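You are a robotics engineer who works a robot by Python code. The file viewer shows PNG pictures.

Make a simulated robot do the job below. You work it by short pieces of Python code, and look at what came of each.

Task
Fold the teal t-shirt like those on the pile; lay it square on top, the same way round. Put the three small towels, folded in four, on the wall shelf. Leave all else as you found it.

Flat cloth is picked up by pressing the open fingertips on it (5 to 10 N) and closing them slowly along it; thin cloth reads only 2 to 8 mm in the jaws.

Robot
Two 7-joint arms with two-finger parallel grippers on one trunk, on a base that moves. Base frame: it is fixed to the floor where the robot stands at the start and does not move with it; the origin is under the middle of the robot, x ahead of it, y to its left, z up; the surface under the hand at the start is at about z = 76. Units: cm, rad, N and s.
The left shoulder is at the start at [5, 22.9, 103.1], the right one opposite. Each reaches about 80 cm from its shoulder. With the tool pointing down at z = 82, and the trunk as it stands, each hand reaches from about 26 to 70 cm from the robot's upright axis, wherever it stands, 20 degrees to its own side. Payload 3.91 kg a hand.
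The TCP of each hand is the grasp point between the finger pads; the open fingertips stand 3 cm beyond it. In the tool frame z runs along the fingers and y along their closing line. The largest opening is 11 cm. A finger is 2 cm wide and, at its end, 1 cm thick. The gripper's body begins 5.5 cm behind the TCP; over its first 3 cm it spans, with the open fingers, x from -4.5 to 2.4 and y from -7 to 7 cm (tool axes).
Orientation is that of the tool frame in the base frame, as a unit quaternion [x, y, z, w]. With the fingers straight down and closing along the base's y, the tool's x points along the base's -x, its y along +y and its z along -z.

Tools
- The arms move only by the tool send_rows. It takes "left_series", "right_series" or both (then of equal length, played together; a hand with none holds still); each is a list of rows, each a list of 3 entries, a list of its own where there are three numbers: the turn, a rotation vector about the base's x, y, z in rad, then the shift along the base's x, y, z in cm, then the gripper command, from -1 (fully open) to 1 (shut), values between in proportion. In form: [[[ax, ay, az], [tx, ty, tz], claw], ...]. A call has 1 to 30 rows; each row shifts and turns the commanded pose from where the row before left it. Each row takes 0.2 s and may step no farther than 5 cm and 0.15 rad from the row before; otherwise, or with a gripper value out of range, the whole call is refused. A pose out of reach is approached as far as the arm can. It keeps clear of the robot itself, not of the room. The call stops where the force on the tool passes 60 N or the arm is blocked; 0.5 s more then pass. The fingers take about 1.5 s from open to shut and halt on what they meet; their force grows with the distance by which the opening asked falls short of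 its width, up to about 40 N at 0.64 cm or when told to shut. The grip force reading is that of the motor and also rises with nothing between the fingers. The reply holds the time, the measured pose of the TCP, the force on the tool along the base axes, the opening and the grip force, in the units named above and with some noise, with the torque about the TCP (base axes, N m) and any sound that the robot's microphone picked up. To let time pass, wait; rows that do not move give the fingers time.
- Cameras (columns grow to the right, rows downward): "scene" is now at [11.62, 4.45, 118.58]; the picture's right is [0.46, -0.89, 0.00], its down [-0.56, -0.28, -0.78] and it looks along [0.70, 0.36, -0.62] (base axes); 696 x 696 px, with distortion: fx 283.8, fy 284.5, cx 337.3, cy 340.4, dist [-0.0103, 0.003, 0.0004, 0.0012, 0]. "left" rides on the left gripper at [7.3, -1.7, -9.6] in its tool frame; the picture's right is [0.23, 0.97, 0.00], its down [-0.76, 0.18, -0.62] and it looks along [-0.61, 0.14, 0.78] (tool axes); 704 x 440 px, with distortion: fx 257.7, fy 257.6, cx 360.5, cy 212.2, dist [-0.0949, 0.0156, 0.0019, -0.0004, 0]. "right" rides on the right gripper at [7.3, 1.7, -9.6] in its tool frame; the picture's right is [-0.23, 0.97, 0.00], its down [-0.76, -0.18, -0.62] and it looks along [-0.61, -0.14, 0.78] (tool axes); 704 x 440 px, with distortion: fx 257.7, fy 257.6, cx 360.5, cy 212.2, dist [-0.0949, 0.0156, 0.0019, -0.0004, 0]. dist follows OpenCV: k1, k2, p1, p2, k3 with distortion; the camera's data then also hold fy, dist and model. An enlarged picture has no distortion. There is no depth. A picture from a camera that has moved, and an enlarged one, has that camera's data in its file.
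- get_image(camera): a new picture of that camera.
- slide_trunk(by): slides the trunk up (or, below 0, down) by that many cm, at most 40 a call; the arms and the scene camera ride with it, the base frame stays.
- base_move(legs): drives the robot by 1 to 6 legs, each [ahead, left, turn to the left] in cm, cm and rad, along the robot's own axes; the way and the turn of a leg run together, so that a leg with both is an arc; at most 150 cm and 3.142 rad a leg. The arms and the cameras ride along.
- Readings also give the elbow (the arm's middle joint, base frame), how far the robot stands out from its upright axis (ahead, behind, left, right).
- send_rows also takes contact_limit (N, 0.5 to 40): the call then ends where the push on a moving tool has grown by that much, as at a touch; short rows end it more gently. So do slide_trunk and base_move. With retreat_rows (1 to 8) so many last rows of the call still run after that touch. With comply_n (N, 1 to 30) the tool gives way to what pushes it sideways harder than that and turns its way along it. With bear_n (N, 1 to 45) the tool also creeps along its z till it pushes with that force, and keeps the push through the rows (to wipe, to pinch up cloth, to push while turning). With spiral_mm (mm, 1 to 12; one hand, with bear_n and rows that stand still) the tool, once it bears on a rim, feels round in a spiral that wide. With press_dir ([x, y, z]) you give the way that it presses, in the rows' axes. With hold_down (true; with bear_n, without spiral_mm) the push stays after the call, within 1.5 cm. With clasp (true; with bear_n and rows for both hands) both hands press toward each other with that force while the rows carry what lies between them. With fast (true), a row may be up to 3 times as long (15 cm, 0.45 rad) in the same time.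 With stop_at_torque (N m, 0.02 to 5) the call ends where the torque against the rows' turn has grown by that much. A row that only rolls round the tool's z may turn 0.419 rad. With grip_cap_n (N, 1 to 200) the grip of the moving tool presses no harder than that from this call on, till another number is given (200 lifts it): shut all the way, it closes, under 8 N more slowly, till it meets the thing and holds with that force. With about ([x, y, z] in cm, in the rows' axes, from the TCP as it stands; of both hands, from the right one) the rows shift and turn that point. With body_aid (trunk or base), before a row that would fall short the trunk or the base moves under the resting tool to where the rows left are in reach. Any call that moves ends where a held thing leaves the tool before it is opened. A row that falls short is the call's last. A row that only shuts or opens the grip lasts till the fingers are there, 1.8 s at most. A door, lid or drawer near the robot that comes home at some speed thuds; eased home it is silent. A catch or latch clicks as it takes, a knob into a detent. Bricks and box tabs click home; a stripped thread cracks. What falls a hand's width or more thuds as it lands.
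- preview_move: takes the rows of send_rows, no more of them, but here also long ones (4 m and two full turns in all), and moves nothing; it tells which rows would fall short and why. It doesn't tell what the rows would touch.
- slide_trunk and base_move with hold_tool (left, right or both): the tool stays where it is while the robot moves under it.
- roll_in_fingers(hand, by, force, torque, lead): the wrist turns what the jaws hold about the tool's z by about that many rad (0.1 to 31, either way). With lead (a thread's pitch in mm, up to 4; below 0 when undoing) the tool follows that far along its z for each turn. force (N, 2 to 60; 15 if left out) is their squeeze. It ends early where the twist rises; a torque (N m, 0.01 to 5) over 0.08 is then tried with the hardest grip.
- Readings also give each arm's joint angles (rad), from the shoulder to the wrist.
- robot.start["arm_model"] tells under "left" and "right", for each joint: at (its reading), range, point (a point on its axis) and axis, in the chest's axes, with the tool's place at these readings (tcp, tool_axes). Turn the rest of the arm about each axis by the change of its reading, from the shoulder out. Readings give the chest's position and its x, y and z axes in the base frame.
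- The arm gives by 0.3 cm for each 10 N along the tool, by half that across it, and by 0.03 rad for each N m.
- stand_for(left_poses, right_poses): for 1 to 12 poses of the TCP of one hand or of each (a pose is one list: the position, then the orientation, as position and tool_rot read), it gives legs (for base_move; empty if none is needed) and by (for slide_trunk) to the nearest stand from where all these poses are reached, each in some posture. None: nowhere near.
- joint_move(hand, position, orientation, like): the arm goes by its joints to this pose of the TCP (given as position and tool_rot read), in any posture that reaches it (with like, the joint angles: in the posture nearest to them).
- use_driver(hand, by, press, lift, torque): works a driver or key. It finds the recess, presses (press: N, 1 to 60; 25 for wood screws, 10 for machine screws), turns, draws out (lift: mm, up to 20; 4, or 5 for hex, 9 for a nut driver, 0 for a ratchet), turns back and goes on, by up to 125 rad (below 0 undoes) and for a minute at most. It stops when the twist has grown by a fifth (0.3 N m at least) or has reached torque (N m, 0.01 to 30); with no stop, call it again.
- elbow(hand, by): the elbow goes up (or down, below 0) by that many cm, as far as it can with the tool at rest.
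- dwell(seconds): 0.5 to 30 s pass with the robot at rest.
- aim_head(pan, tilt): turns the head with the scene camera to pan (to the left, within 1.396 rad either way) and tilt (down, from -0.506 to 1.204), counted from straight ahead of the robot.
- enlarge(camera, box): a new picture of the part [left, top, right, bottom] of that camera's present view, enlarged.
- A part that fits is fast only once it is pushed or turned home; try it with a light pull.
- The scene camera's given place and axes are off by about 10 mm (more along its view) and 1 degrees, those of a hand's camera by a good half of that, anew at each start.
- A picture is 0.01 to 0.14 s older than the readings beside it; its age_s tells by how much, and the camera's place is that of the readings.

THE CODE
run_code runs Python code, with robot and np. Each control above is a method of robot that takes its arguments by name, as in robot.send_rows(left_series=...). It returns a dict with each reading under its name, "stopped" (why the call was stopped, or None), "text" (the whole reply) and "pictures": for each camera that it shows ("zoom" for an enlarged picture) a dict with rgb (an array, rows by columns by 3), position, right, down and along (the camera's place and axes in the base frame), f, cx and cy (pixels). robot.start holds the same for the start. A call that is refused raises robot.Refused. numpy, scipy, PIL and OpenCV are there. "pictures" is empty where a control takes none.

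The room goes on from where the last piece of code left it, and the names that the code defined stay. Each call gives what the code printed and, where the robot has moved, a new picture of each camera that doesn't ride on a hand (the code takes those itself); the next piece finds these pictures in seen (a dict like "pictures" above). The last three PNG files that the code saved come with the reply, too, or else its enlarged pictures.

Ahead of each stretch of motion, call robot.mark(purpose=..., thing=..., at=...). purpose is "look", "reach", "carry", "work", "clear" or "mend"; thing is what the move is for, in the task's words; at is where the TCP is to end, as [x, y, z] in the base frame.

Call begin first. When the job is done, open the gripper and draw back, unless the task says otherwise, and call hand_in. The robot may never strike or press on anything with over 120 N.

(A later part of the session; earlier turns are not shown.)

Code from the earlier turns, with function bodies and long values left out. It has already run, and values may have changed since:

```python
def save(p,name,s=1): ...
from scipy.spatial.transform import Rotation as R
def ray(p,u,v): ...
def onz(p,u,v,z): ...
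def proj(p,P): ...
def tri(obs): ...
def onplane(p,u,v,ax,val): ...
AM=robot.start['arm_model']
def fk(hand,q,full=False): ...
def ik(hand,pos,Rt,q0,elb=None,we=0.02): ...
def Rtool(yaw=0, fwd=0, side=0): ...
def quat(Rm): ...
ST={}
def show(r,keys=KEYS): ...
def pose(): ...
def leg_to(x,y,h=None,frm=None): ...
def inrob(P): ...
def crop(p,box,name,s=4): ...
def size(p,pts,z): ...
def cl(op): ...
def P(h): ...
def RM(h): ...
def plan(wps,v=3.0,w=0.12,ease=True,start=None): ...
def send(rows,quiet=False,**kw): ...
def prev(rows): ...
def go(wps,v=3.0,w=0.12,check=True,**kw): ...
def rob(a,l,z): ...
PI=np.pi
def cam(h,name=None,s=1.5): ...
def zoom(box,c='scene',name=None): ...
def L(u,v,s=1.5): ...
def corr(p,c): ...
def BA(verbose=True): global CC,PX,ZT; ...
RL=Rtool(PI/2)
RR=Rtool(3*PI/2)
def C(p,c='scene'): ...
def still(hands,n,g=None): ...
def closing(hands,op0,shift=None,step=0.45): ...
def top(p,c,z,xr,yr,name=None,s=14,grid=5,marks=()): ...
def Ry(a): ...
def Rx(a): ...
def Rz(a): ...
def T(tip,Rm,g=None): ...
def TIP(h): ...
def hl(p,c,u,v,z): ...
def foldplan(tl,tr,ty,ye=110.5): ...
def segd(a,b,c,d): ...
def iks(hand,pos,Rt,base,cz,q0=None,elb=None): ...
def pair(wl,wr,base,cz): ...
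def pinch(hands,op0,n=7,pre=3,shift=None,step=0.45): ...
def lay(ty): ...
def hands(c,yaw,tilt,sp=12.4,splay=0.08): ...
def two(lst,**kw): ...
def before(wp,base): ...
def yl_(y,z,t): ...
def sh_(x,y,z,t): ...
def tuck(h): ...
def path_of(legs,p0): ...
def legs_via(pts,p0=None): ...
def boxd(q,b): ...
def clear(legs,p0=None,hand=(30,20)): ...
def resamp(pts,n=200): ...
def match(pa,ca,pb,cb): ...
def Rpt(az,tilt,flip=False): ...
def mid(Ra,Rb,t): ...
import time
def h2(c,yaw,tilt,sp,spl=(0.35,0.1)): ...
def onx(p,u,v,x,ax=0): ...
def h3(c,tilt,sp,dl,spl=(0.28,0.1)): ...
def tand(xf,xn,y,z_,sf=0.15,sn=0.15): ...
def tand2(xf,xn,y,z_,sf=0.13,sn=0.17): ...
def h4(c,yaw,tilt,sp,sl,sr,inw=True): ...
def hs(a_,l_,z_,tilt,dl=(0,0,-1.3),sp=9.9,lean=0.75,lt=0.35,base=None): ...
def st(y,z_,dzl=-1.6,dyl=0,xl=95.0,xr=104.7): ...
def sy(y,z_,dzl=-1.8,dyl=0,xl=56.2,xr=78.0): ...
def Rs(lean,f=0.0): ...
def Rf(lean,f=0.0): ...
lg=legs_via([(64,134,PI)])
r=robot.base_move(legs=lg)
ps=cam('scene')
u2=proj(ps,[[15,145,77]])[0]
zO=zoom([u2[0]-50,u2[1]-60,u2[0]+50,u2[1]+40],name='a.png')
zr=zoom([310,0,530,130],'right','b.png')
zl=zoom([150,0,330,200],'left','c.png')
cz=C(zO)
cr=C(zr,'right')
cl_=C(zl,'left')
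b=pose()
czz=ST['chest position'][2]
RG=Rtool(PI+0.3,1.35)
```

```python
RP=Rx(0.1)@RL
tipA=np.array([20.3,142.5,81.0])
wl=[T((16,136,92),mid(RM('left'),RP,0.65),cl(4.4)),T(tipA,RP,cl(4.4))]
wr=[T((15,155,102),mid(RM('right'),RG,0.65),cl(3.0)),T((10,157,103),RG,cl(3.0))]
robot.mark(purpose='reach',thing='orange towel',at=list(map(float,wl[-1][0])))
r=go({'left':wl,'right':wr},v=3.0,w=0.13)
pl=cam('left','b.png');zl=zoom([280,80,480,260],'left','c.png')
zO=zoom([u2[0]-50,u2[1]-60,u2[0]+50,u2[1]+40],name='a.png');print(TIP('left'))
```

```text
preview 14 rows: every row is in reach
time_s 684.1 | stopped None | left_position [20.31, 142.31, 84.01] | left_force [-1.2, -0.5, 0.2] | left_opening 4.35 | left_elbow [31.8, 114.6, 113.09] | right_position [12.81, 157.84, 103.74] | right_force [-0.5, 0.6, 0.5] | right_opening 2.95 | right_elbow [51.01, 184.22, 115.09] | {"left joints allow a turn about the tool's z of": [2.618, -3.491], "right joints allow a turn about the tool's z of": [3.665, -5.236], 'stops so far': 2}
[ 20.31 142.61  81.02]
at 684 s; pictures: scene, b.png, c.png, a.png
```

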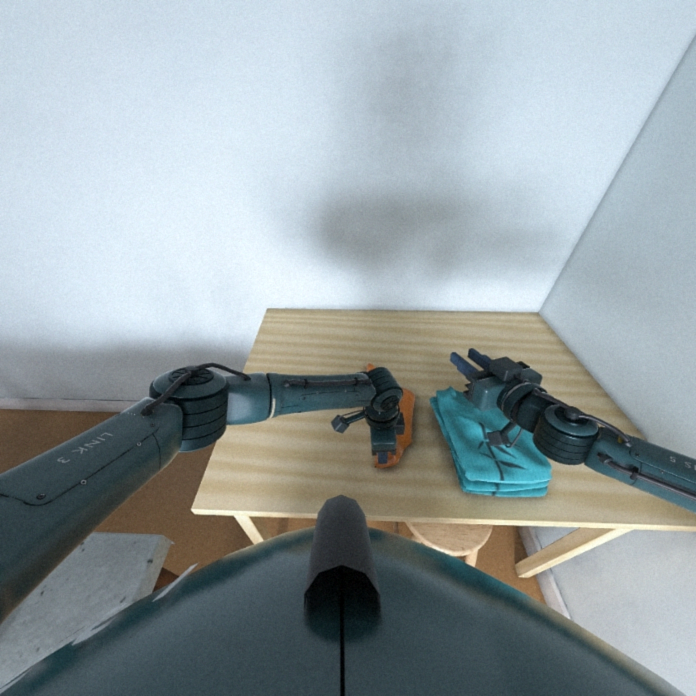

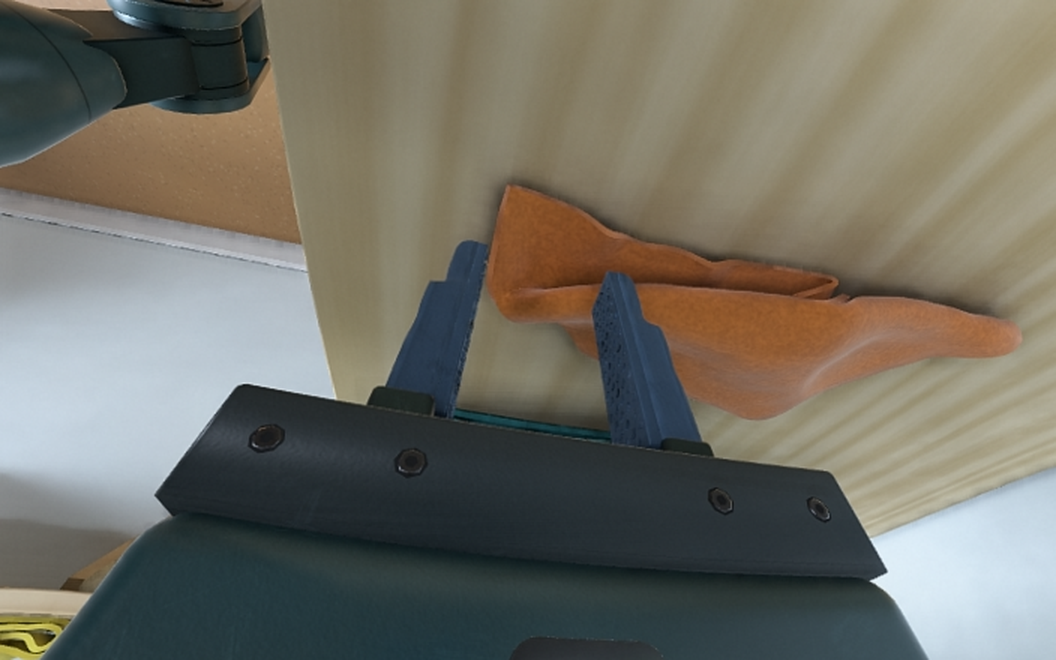

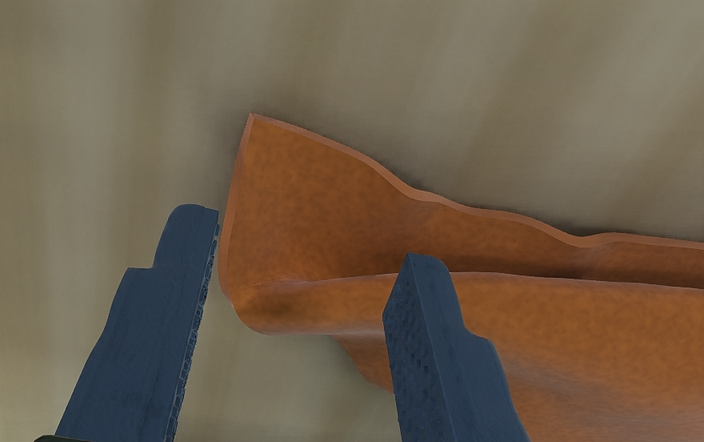

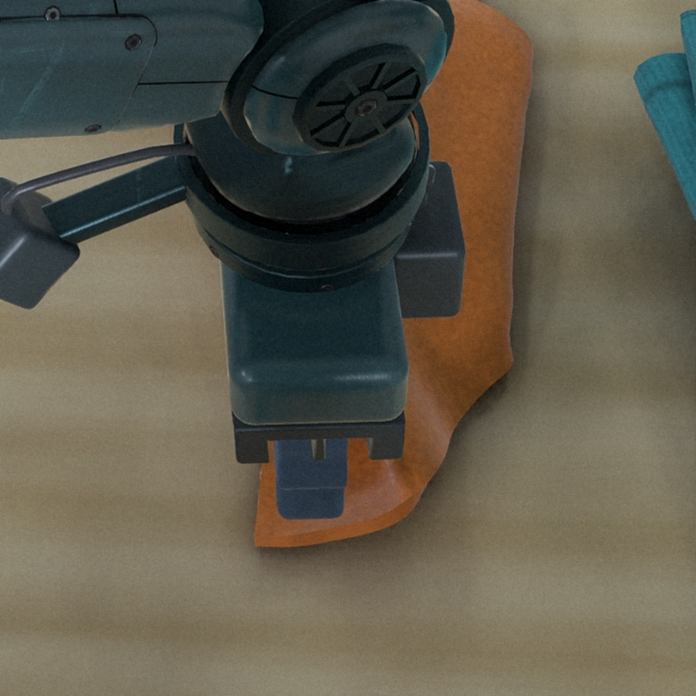

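```python
cz=C(zO);cl_=C(zl,'left')
print(tri([(cz,255,545),(cl_,250,115)]))
print(tri([(cz,255,545),(cl_,250,115),(cr,602,322)]))
print(tri([(cz,405,497),(cl_,243,292),(cr,575,193)]))
print(tri([(cl_,420,195),(cr,468,279)]))
for p in[(22.5,142.6,76.5),(18.1,141.6,76.5),(18.1,143.6,76.5),(17.1,142.6,76.5)]: print(p,proj(cl_,[p]).round())
```

```text
(array([ 22.18, 140.87,  77.9 ]), [0.13662691171719615, 0.1366269117171781])
(array([ 21.89, 140.95,  77.89]), [0.17220564812570294, 0.4094584028573078, 0.5555655028000631])
(array([ 21.02, 145.55,  79.52]), [0.22679831362599107, 0.625394173520527, 0.6425570546137412])
(array([ 16.83, 141.99,  78.1 ]), [0.6013228838390178, 0.60132288383903])
(22.5, 142.6, 76.5) [[234. 152.]]
(18.1, 141.6, 76.5) [[393. 156.]]
(18.1, 143.6, 76.5) [[371. 214.]]
(17.1, 142.6, 76.5) [[414. 194.]]
at 684 s; pictures: none, as the robot has not moved
```

```python
robot.mark(purpose='reach',thing='orange towel',at=list(map(float,T((21.0,142.6,76.5),RP)[0])))
r=go({'left':[T((21.0,142.6,79.5),RP,cl(3.4)),T((21.0,142.6,77.1),RP,cl(3.4))]},v=1.0,quiet=True)
r=send(still(['left'],5),bear_n=7)
zl=zoom([280,80,480,260],'left','c.png')
r=send(closing(['left'],3.4),bear_n=7)
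zl2=zoom([280,80,480,260],'left','b.png');print(TIP('left'))
```

```text
preview 6 rows: every row is in reach
time_s 686.9 | stopped None | left_position [20.91, 142.32, 79.35] | left_force [-0.2, -1.7, 6.5] | left_opening 3.35 | left_elbow [33.51, 116.11, 110.72] | right_position [12.85, 157.81, 103.76] | right_force [-0.6, 0.4, 0.2] | right_opening 2.95 | right_elbow [51.0, 184.1, 115.1] | {'left_mean force': [-0.84, -0.95, 1.99], 'right_mean force': [-0.45, 0.37, 0.26], "left joints allow a turn about the tool's z of": [2.618, -3.84], 'stops so far': 2}
time_s 694.6 | stopped None | left_position [20.82, 142.35, 79.36] | left_force [-2.3, -0.1, 7.3] | left_opening 0.6 | left_elbow [33.51, 116.0, 110.7] | right_position [12.82, 157.83, 103.72] | right_force [-0.6, 0.4, 0.1] | right_opening 2.95 | right_elbow [51.01, 184.2, 115.08] | {'left_mean force': [-2.77, -0.24, 6.85], 'right_mean force': [-0.45, 0.43, 0.24], "left joints allow a turn about the tool's z of": [2.618, -3.84], 'stops so far': 2}
[ 20.79 142.66  76.38]
at 695 s; pictures: scene, c.png, b.png
```

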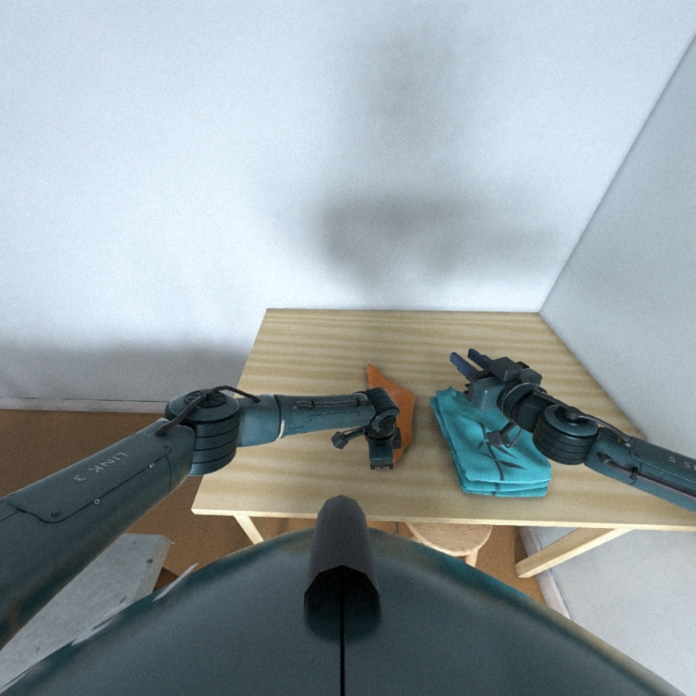

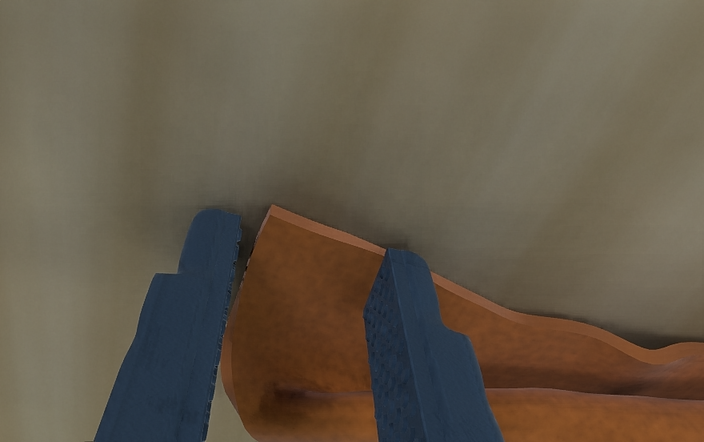

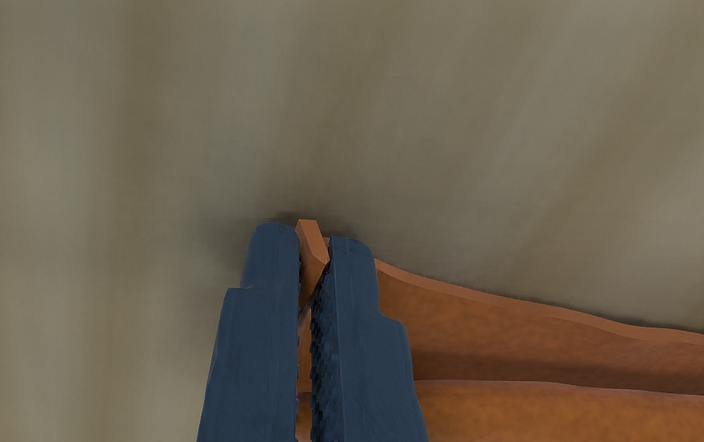

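```python
RH=Rpt(PI-0.1,1.0,True)
wl=[T((19,141,84),mid(RP,RH,0.12)),T((11,136,103),mid(RP,RH,0.55)),T((4,134,122),RH)]
robot.mark(purpose='carry',thing='orange towel',at=list(map(float,wl[-1][0])))
r=go({'left':wl},v=2.8,w=0.1)
ps=cam('scene');u2=proj(ps,[[4,134,105]])[0];print(u2)
zO=zoom([u2[0]-100,u2[1]-100,u2[0]+100,u2[1]+100],name='a.png')
pl=cam('left','b.png');pr=cam('right','c.png')
```

```text
preview 18 rows: every row is in reach
time_s 698.7 | stopped None | left_position [6.65, 133.71, 123.3] | left_force [-1.0, -0.2, 0.0] | left_opening 0.38 | left_elbow [29.68, 103.01, 132.9] | right_position [12.81, 157.84, 103.71] | right_force [-0.6, 0.4, 0.1] | right_opening 2.95 | right_elbow [50.88, 184.21, 115.01] | {"left joints allow a turn about the tool's z of": [3.316, -4.189], 'stops so far': 2}
[345.39 331.  ]
at 700 s; pictures: scene, a.png, b.png, c.png
```

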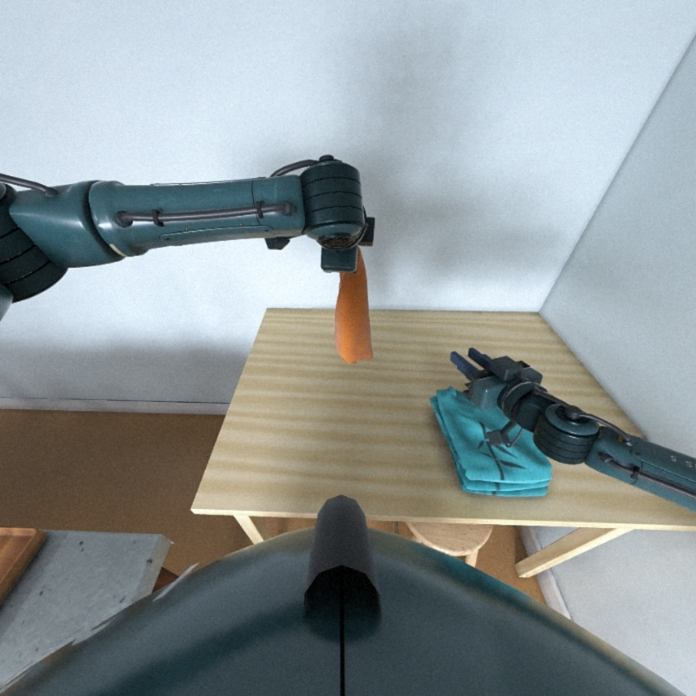

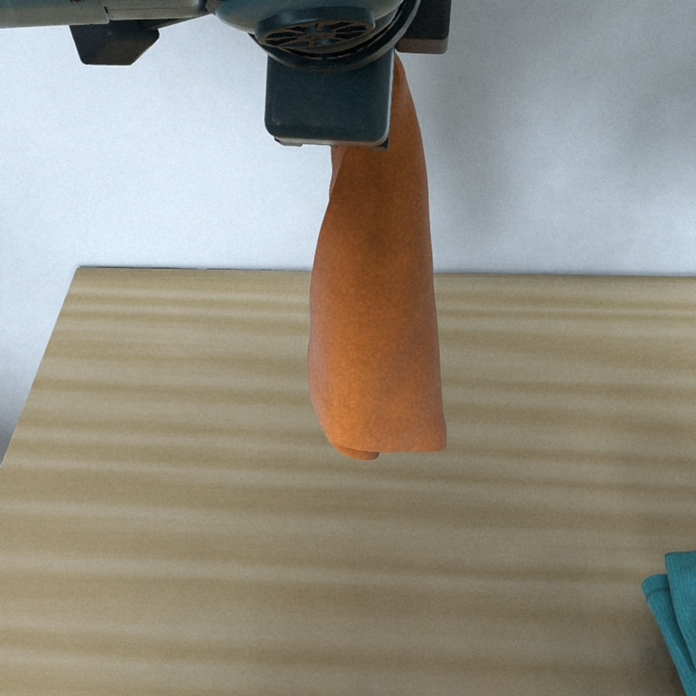

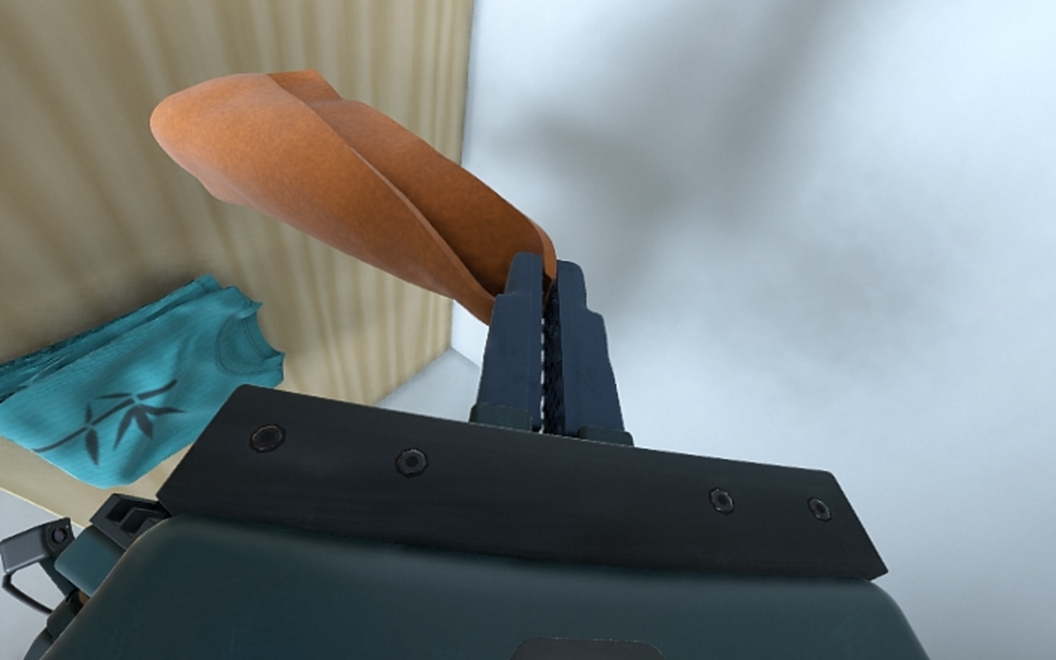

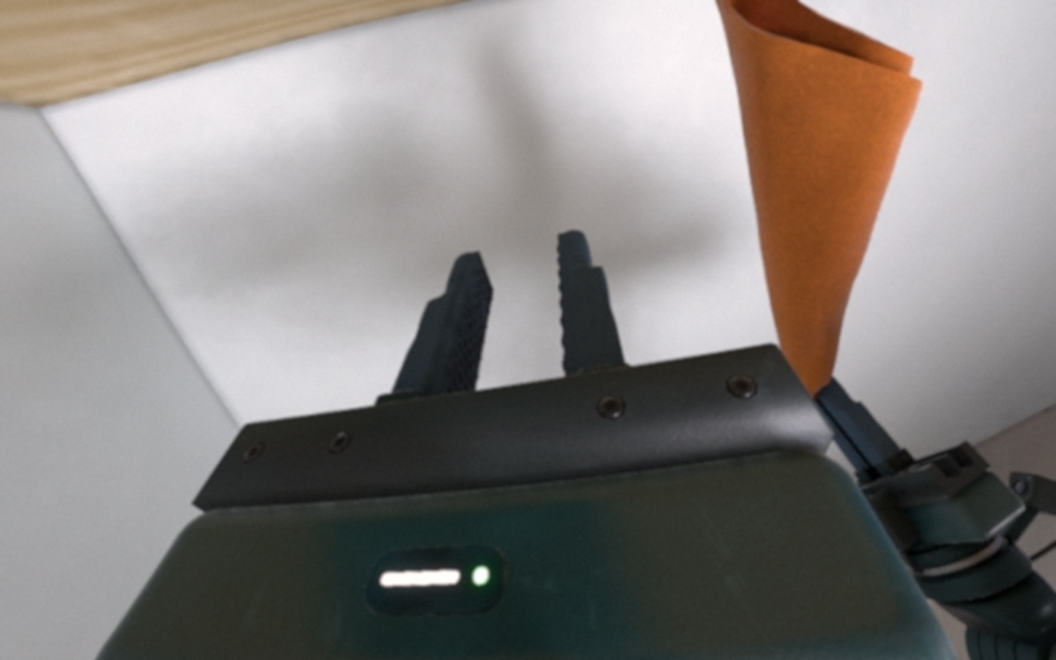

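```python
zl=zoom([80,20,300,160],'left','b.png');zr=zoom([460,0,660,125],'right','c.png')
u2=proj(ps,[[6,134,98]])[0]
zO=zoom([u2[0]-40,u2[1]-50,u2[0]+40,u2[1]+30],name='a.png')
PL=C(pl,'left');PR=C(pr,'right')
print(tri([(PL,*L(270,73)),(PR,*L(921,80))]))
print(tri([(PL,*L(319,70)),(PR,*L(913,57))]))
print(tri([(PL,*L(270,73)),(PR,*L(913,57))]))
print(tri([(PL,*L(319,70)),(PR,*L(921,80))]))
```

```text
(array([  4.2 , 130.62, 100.73]), [1.7559420232905705, 1.7559420232905636])
(array([  2.1 , 130.15, 100.09]), [2.976580081170791, 2.9765800811707894])
(array([  3.67, 130.9 ,  99.39]), [1.8447455532649568, 1.8447455532649644])
(array([  2.73, 129.89, 101.45]), [2.8264949132509054, 2.8264949132508925])
at 703 s; pictures: b.png, c.png, a.png
```

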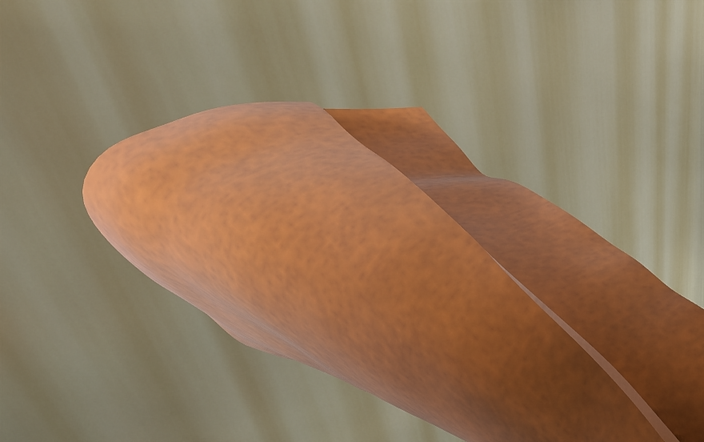

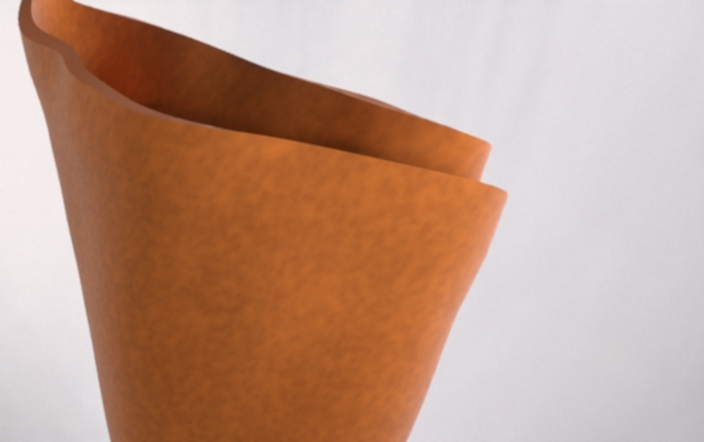

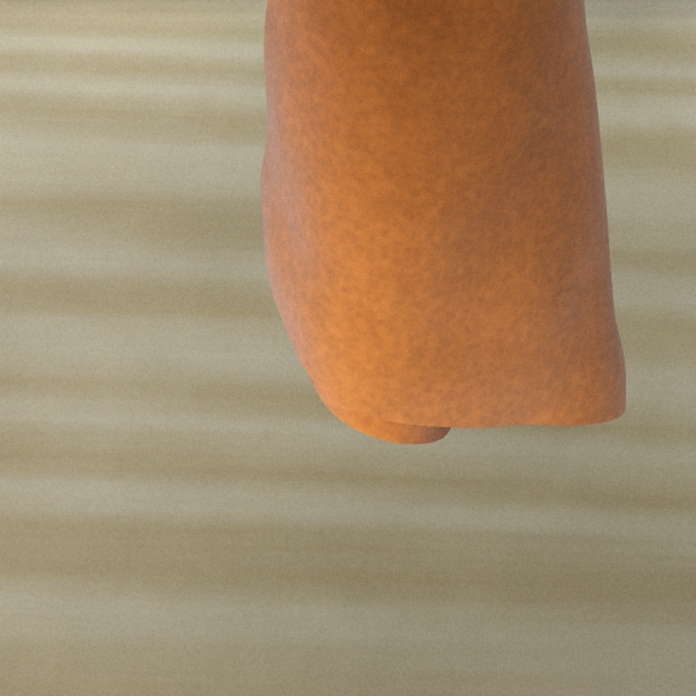

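```python
def Rcu(az,tilt):   # fingers toward azimuth az, leaning by tilt, closing line level, camera up
    return Rtool(az,tilt)@Rz(PI)
print(Rcu(PI/2,1.0).round(2),(Rx(1.0)@RR).round(2))
for az,tl_ in((PI/2,1.0),(PI/2+0.3,1.0),(PI/2+0.3,1.2),(PI/2,0.7)):
    Rm1=Rz(-0.6)@RH@Rz(0.8)
    wl=[T((5,132,122),Rm1),T((6,130,122),Rcu(az,tl_))]
    print(az,tl_,R.from_matrix(Rm1.T@Rcu(az,tl_)).as_rotvec().round(2));prev(plan({'left':wl},v=2,w=0.12))
    a=iks('left',wl[1][0],wl[1][1],pose(),ST['chest position'][2]);print(a['q'].round(2),a['el'].round(),a['err'],a['m'])
print(AM['left']['range'],ST['left_joint angles'])
```

```text
[[-0.    1.    0.  ]
 [ 0.54 -0.    0.84]
 [ 0.84  0.   -0.54]] [[ 0.    1.    0.  ]
 [ 0.54 -0.    0.84]
 [ 0.84 -0.   -0.54]]
1.5707963267948966 1.0 [-0.72 -0.29  1.2 ]
preview 24 rows: every row is in reach
[ 1.95  0.48 -2.05  1.15 -0.16  1.06 -1.37] [ 33.  98. 137.] 2.7854387751461064e-05 0.5142822880095173
1.8707963267948966 1.0 [-0.47 -0.19  1.06]
preview 22 rows: every row is in reach
[ 2.1   0.57 -2.18  1.46 -0.19  0.64 -1.14] [ 36.  95. 140.] 1.8399791790658387e-05 0.3846885435455216
1.8707963267948966 1.2 [-0.57 -0.01  1.01]
preview 21 rows: every row is in reach
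[ 1.91  0.69 -1.98  1.52 -0.16  0.56 -1.29] [ 36.  92. 134.] 1.8243957546487537e-05 0.5852294339860975
1.5707963267948966 0.7 [-0.54 -0.54  1.31]
preview 24 rows: every row is in reach
[ 2.11  0.31 -2.25  1.07 -0.22  1.15 -1.25] [ 33. 103. 141.] 3.0262136073816883e-05 0.31964063060243086
[[-1.15192, 2.96706], [-0.40143, 2.56563], [-2.56563, 2.56563], [0.03491, 2.51327], [-2.86234, 2.86234], [-2.00713, 2.00713], [-3.00197, 3.00197]] [1.77, 0.291, -1.59, 1.707, 0.791, -1.353, -0.168]
at 703 s; pictures: scene
```

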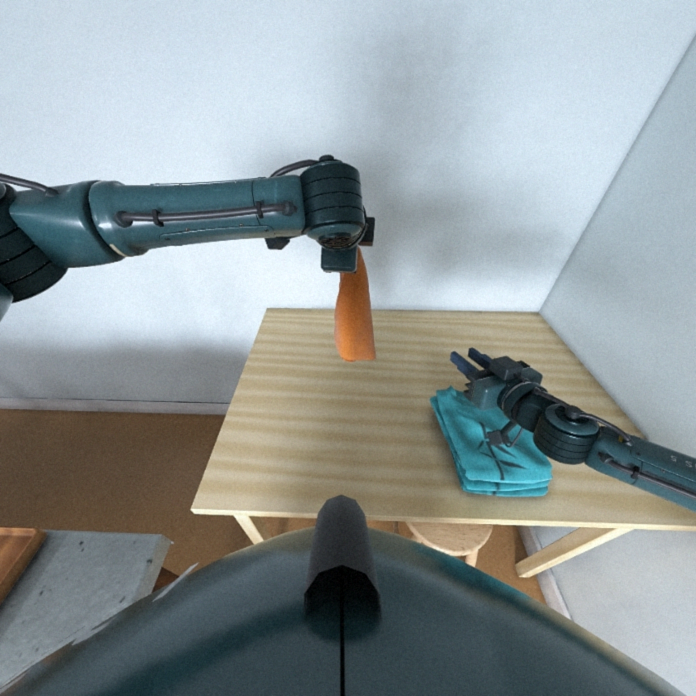

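```python
RD2=Rcu(PI/2+0.15,1.1)
Rm1=Rz(-0.6)@RH@Rz(0.8)
wl=[T((3.5,132.5,122),Rm1),T((3,131,122),RD2)]
wr=[T((12,150,101.5),RG),T((14,143,100),RG)]
robot.mark(purpose='reach',thing='orange towel',at=list(map(float,wr[-1][0])))
r=go({'left':wl,'right':wr},v=2,w=0.12)
time.sleep(2.5)
ps=cam('scene');u2=proj(ps,[[4,132,105]])[0];print(u2)
zO=zoom([u2[0]-80,u2[1]-80,u2[0]+80,u2[1]+80],name='a.png')
pl=cam('left','b.png');pr=cam('right','c.png')
```

```text
preview 22 rows: every row is in reach
time_s 709.8 | stopped None | left_position [3.36, 128.37, 123.32] | left_force [-1.0, -0.5, 0.0] | left_opening 0.39 | left_elbow [32.59, 99.01, 137.99] | right_position [16.82, 143.9, 100.67] | right_force [-0.3, 0.2, 0.2] | right_opening 2.95 | right_elbow [47.71, 176.39, 105.9] | {"left joints allow a turn about the tool's z of": [1.92, -4.712], "right joints allow a turn about the tool's z of": [2.967, -5.236], 'stops so far': 2}
[335.97 331.93]
at 713 s; pictures: scene, a.png, b.png, c.png
```

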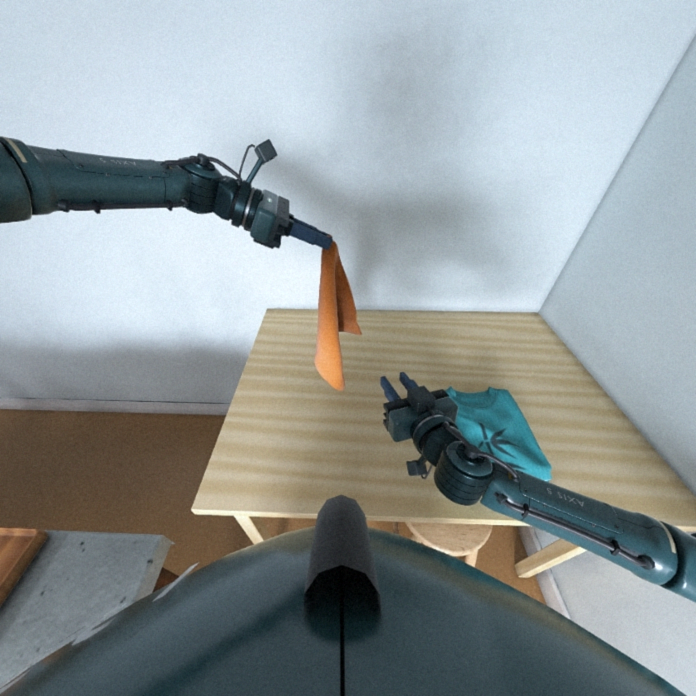

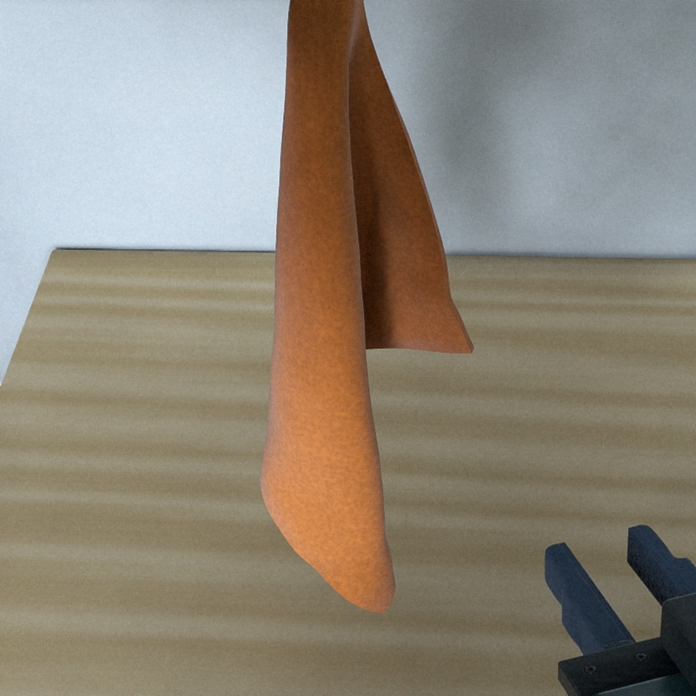

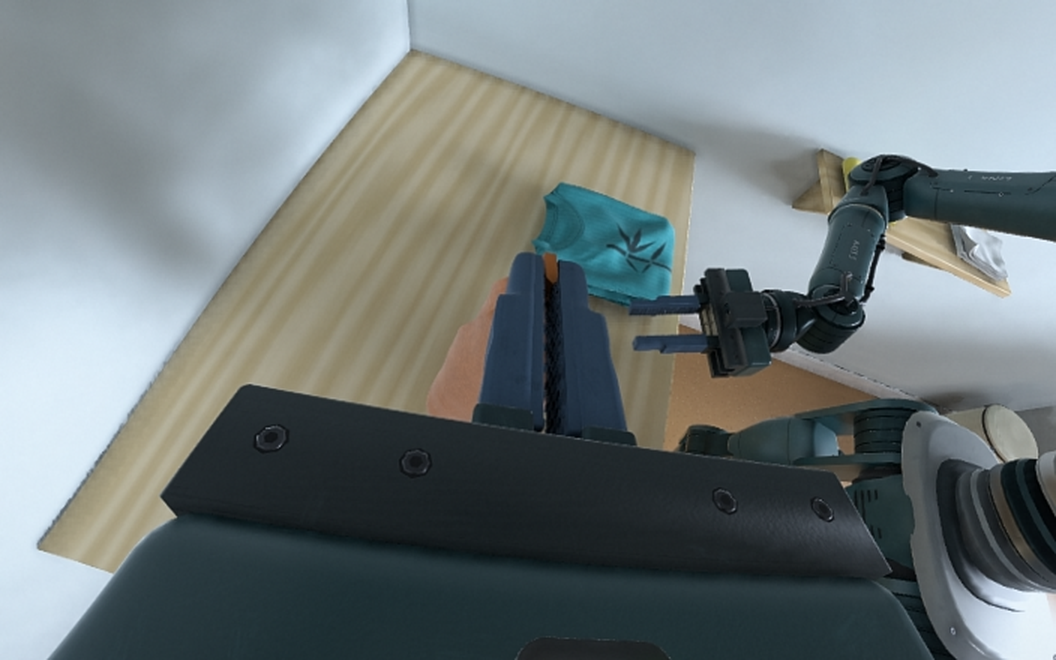

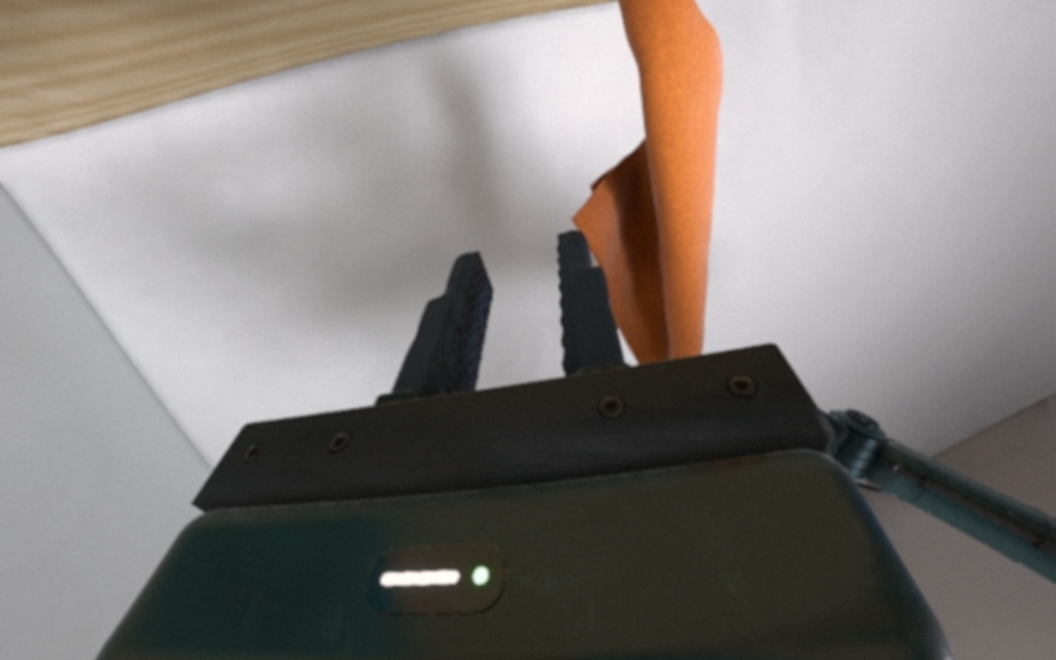

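```python
zr=zoom([340,60,500,250],'right','c.png')
zO=zoom([315,235,385,345],name='a.png')
zO2=zoom([335,300,375,340],name='b.png')
PR=C(pr,'right')
print(tri([(C(ps),360.5,333),(PR,*L(572,218))]))
```

```text
(array([  2.45, 137.33, 101.38]), [0.31283527563614427, 0.31283527563614605])
at 713 s; pictures: c.png, a.png, b.png
```

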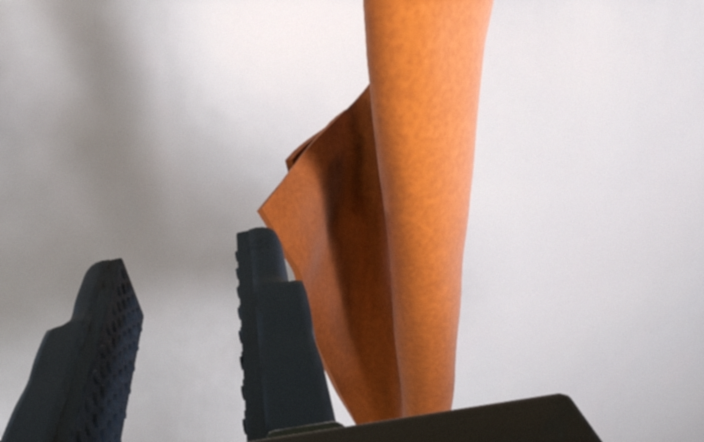

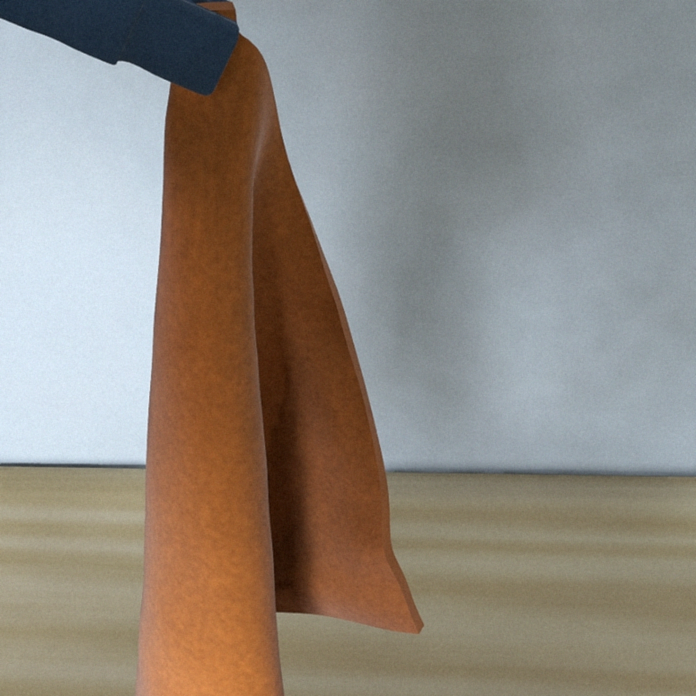

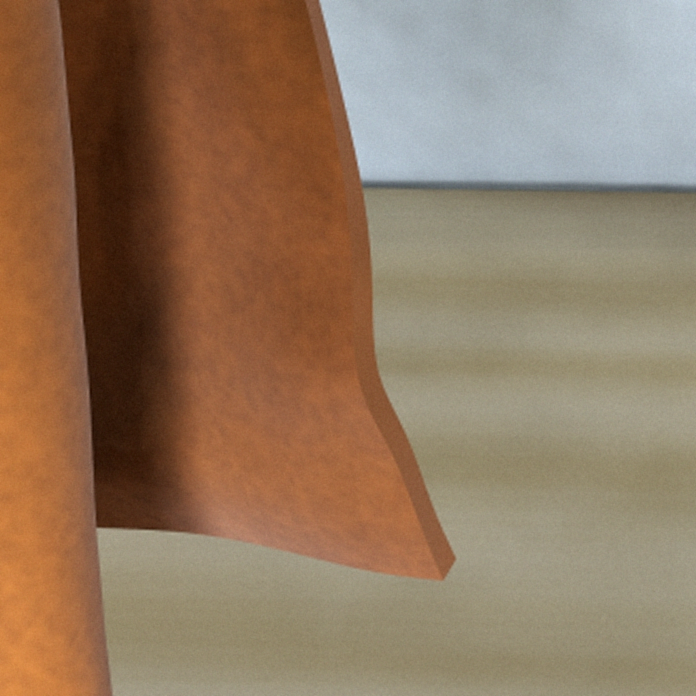

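```python
c2=C(zO2);cr=C(zr,'right');c1=C(zO)
print(tri([(c2,449,570),(cr,259,210)]))
print('rim');match(c2,[(400,573),(330,560),(250,543),(170,531),(105,527)],cr,np.array([(259,210),(275,190),(295,165),(312,142),(335,120),(355,102),(369,86)],float))
print('hem');match(c2,[(410,470),(368,390),(362,270),(345,140),(318,10)],cr,np.array([(259,210),(275,236),(292,270),(305,300),(316,350),(335,392),(355,425)],float))
```

```text
(array([  2.97, 137.49, 101.36]), [0.24785397136223014, 0.24785397136222811])
rim
(400, 573) [277. 188.] [  2.5 136.6 100.8] 0.01
(330, 560) [289. 172.] [  1.8 135.6 100.4] 0.0
(250, 543) [303. 154.] [  0.8 134.4  99.9] 0.01
(170, 531) [318. 136.] [ -0.1 133.2  99.4] 0.01
(105, 527) [331. 124.] [ -0.6 132.2  99. ] 0.01
hem
(410, 470) [275. 235.] [  2.5 136.8 102.8] 0.23
(368, 390) [275. 236.] [  1.1 136.3 103.3] 0.31
(362, 270) [275. 235.] [ -0.9 136.  103.8] 0.04
(345, 140) [305. 301.] [  0.9 135.5 107.3] 0.0
(318, 10) [309. 317.] [ -0.2 135.1 108.8] 0.0
at 713 s; pictures: none, as the robot has not moved
```

```python
RG2=Rtool(PI+0.9,1.22)
G=np.array([1.5,135.1,101.5])
pre=G-5.0*RG2[:,2]
robot.mark(purpose='reach',thing='orange towel',at=list(map(float,T(G,RG2)[0])))
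r=go({'right':[T(pre+[3,3,0],mid(RG,RG2,0.7)),T(pre,RG2,cl(2.8))]},v=2,w=0.1)
zr=zoom([270,60,450,220],'right','c.png')
zO2=zoom([325,285,395,355],name='b.png');pr=cam('right','a.png');print(TIP('right'))
```

```text
preview 8 rows: every row is in reach
time_s 715.3 | stopped None | left_position [3.36, 128.38, 123.31] | left_force [-1.0, -0.5, 0.0] | left_opening 0.39 | left_elbow [32.59, 99.01, 137.99] | right_position [6.13, 141.0, 104.23] | right_force [-0.4, 0.1, 0.0] | right_opening 2.95 | right_elbow [35.5, 176.61, 120.92] | {"right joints allow a turn about the tool's z of": [3.84, -6.109], 'stops so far': 2}
[  4.38 138.8  103.19]
at 716 s; pictures: scene, c.png, b.png, a.png
```

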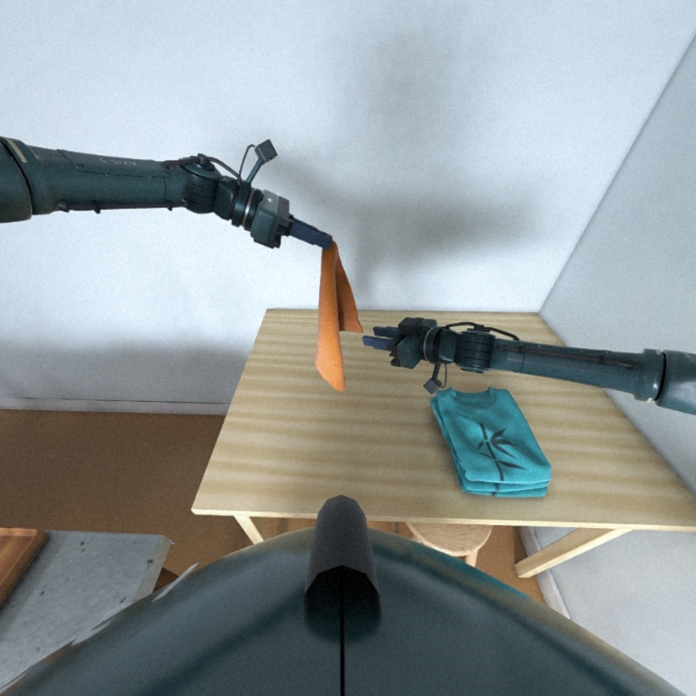

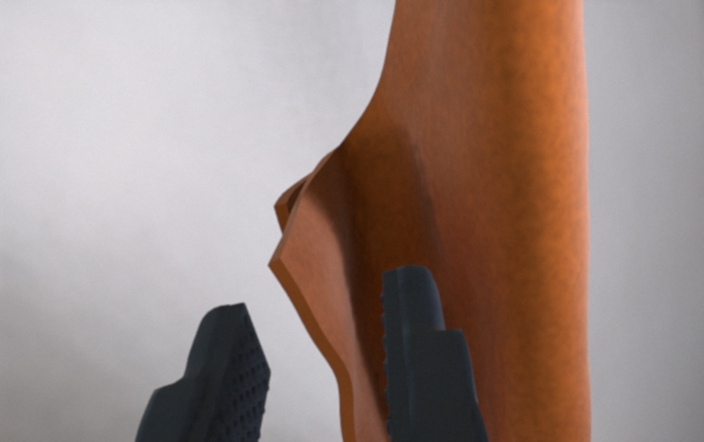

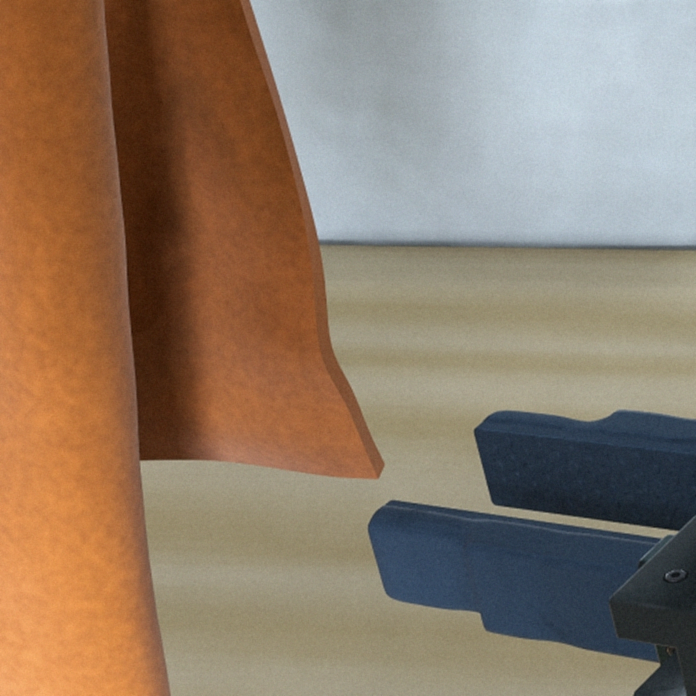

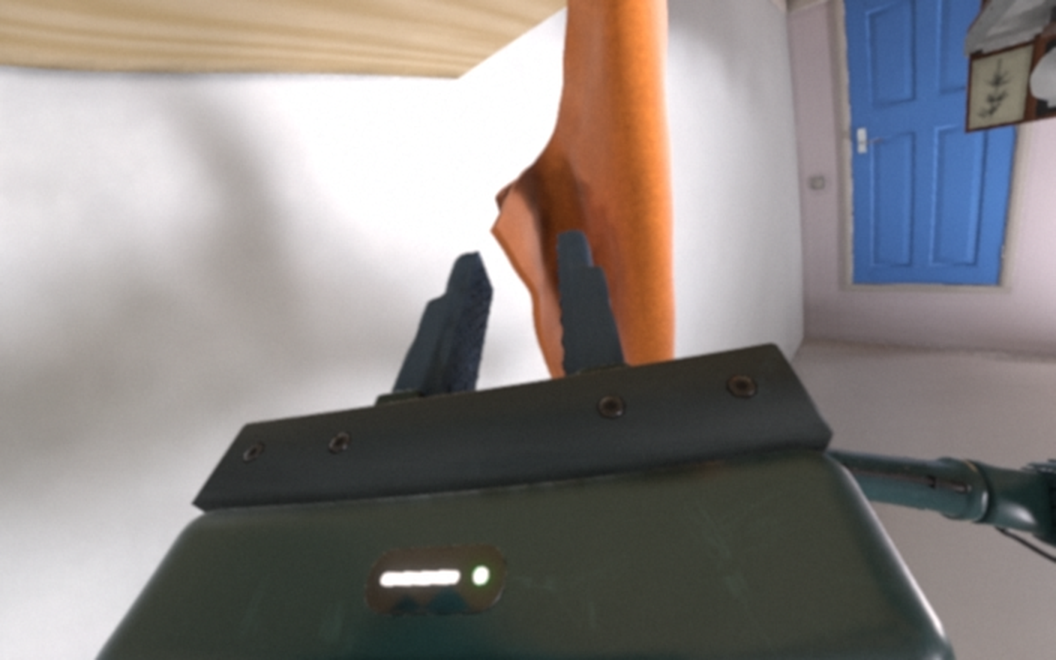

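```python
c3=C(zO2);cr2=C(zr,'right')
def intool(X,h='right'): return (RM(h).T@(X-TIP(h))).round(2)
X,e=tri([(c3,380,472),(cr2,273,261)]);print(X,e,intool(X))
X2,e=tri([(cr,286,162),(cr2,276,207)]);print(X2,e,intool(X2))
X3,e=tri([(cr,259,210),(cr2,273,261)]);print(X3,e,intool(X3))
X4,e=tri([(c3,326,358),(cr2,343,378)]);print(X4,e,intool(X4))
print(intool(G))
```

```text
[  2.37 137.84 101.66] [0.33386687941613696, 0.33386687941611853] [ 0.73 -0.98  2.41]
[ -1.43 134.49 100.47] [0.12176560161480207, 0.1217656016148321] [ 0.13 -1.87  7.5 ]
[  1.13 137.18 101.89] [0.0570924342123741, 0.0570924342124012] [ 0.07 -1.55  3.54]
[  2.54 136.51 105.04] [0.408771293546057, 0.4087712935460586] [-2.75 -0.02  2.11]
[-0.04  0.04  4.98]
at 716 s; pictures: none, as the robot has not moved
```

```python
t0=TIP('right');Rr=RM('right')
p1=t0+Rr@[-0.7,-0.7,1.8];p2=t0+Rr@[-0.7,-0.6,5.2]
robot.mark(purpose='reach',thing='orange towel',at=list(map(float,T(p2,RG2)[0])))
r=go({'right':[T(p1,RG2,cl(3.2)),T(p2,RG2,cl(3.2))]},v=1.0,w=0.1,quiet=True)
zr=zoom([270,80,450,260],'right','c.png')
zO2=zoom([325,285,395,355],name='b.png')
```

```text
preview 7 rows: every row is in reach
at 718 s; pictures: scene, c.png, b.png
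```

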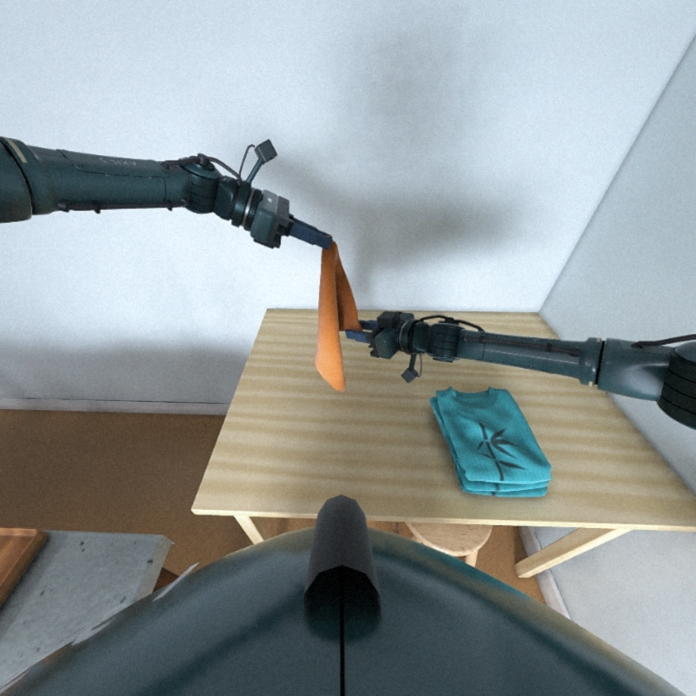

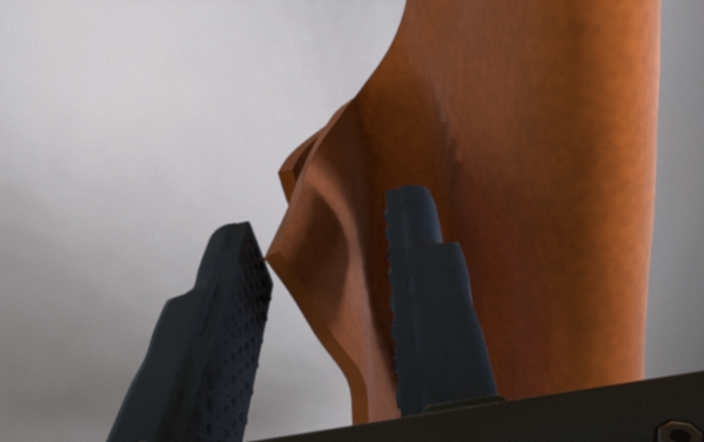

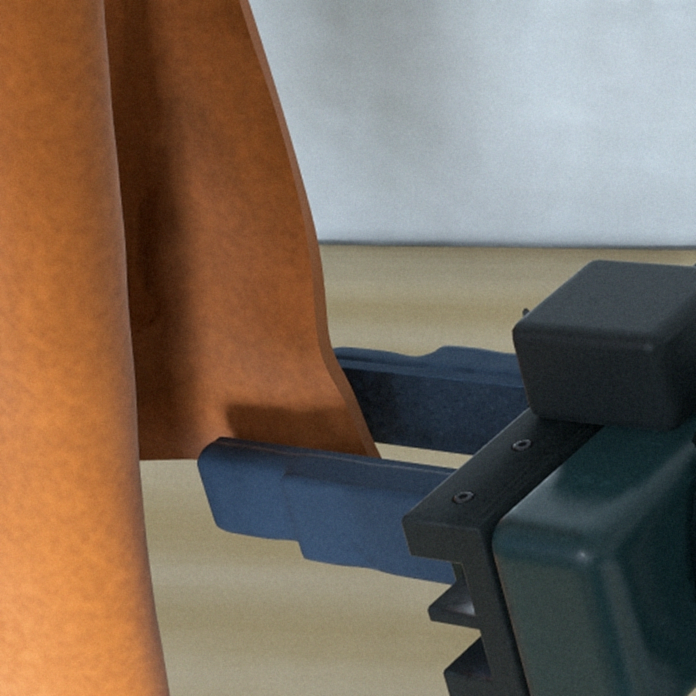

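```python
cr3=C(zr,'right');c4=C(zO2)
for X in (np.array([2.37,137.84,101.66]),np.array([1.13,137.18,101.89])): print(intool(X),proj(cr3,[X]).round())
X,e=tri([(c3,380,472),(cr3,270,258)]);print(X,e,intool(X))
X,e=tri([(cr2,273,261),(cr3,270,258),(cr,259,210)]);print(X,e,intool(X))
Rr=RM('right');t0=TIP('right')
for q in[(1,-1.6,0),(-1,-1.6,0),(1,1.6,0),(-1,1.6,0),(-1,2.6,0),(1,2.6,0),(-1,1.6,-3)]: print(q,proj(cr3,[t0+Rr@np.array(q)]).round(),proj(c4,[t0+Rr@np.array(q)]).round())
```

```text
[ 1.38 -0.31 -2.78] [[289. 248.]]
[ 0.73 -0.87 -1.65] [[277. 251.]]
[  2.27 137.9  101.57] [0.3609408891256215, 0.36094088912563554] [ 1.46 -0.43 -2.73]
[  0.97 137.16 101.95] [0.10801968584571356, 0.1340312746584031, 0.07922791396031528] [ 0.63 -0.99 -1.57]
(1, -1.6, 0) [[251. 210.]] [[325. 405.]]
(-1, -1.6, 0) [[277. 279.]] [[306. 330.]]
(1, 1.6, 0) [[384. 182.]] [[240. 472.]]
(-1, 1.6, 0) [[400. 255.]] [[219. 395.]]
(-1, 2.6, 0) [[440. 247.]] [[191. 416.]]
(1, 2.6, 0) [[428. 172.]] [[213. 494.]]
(-1, 1.6, -3) [[408. 330.]] [[321. 410.]]
at 718 s; pictures: none, as the robot has not moved
```

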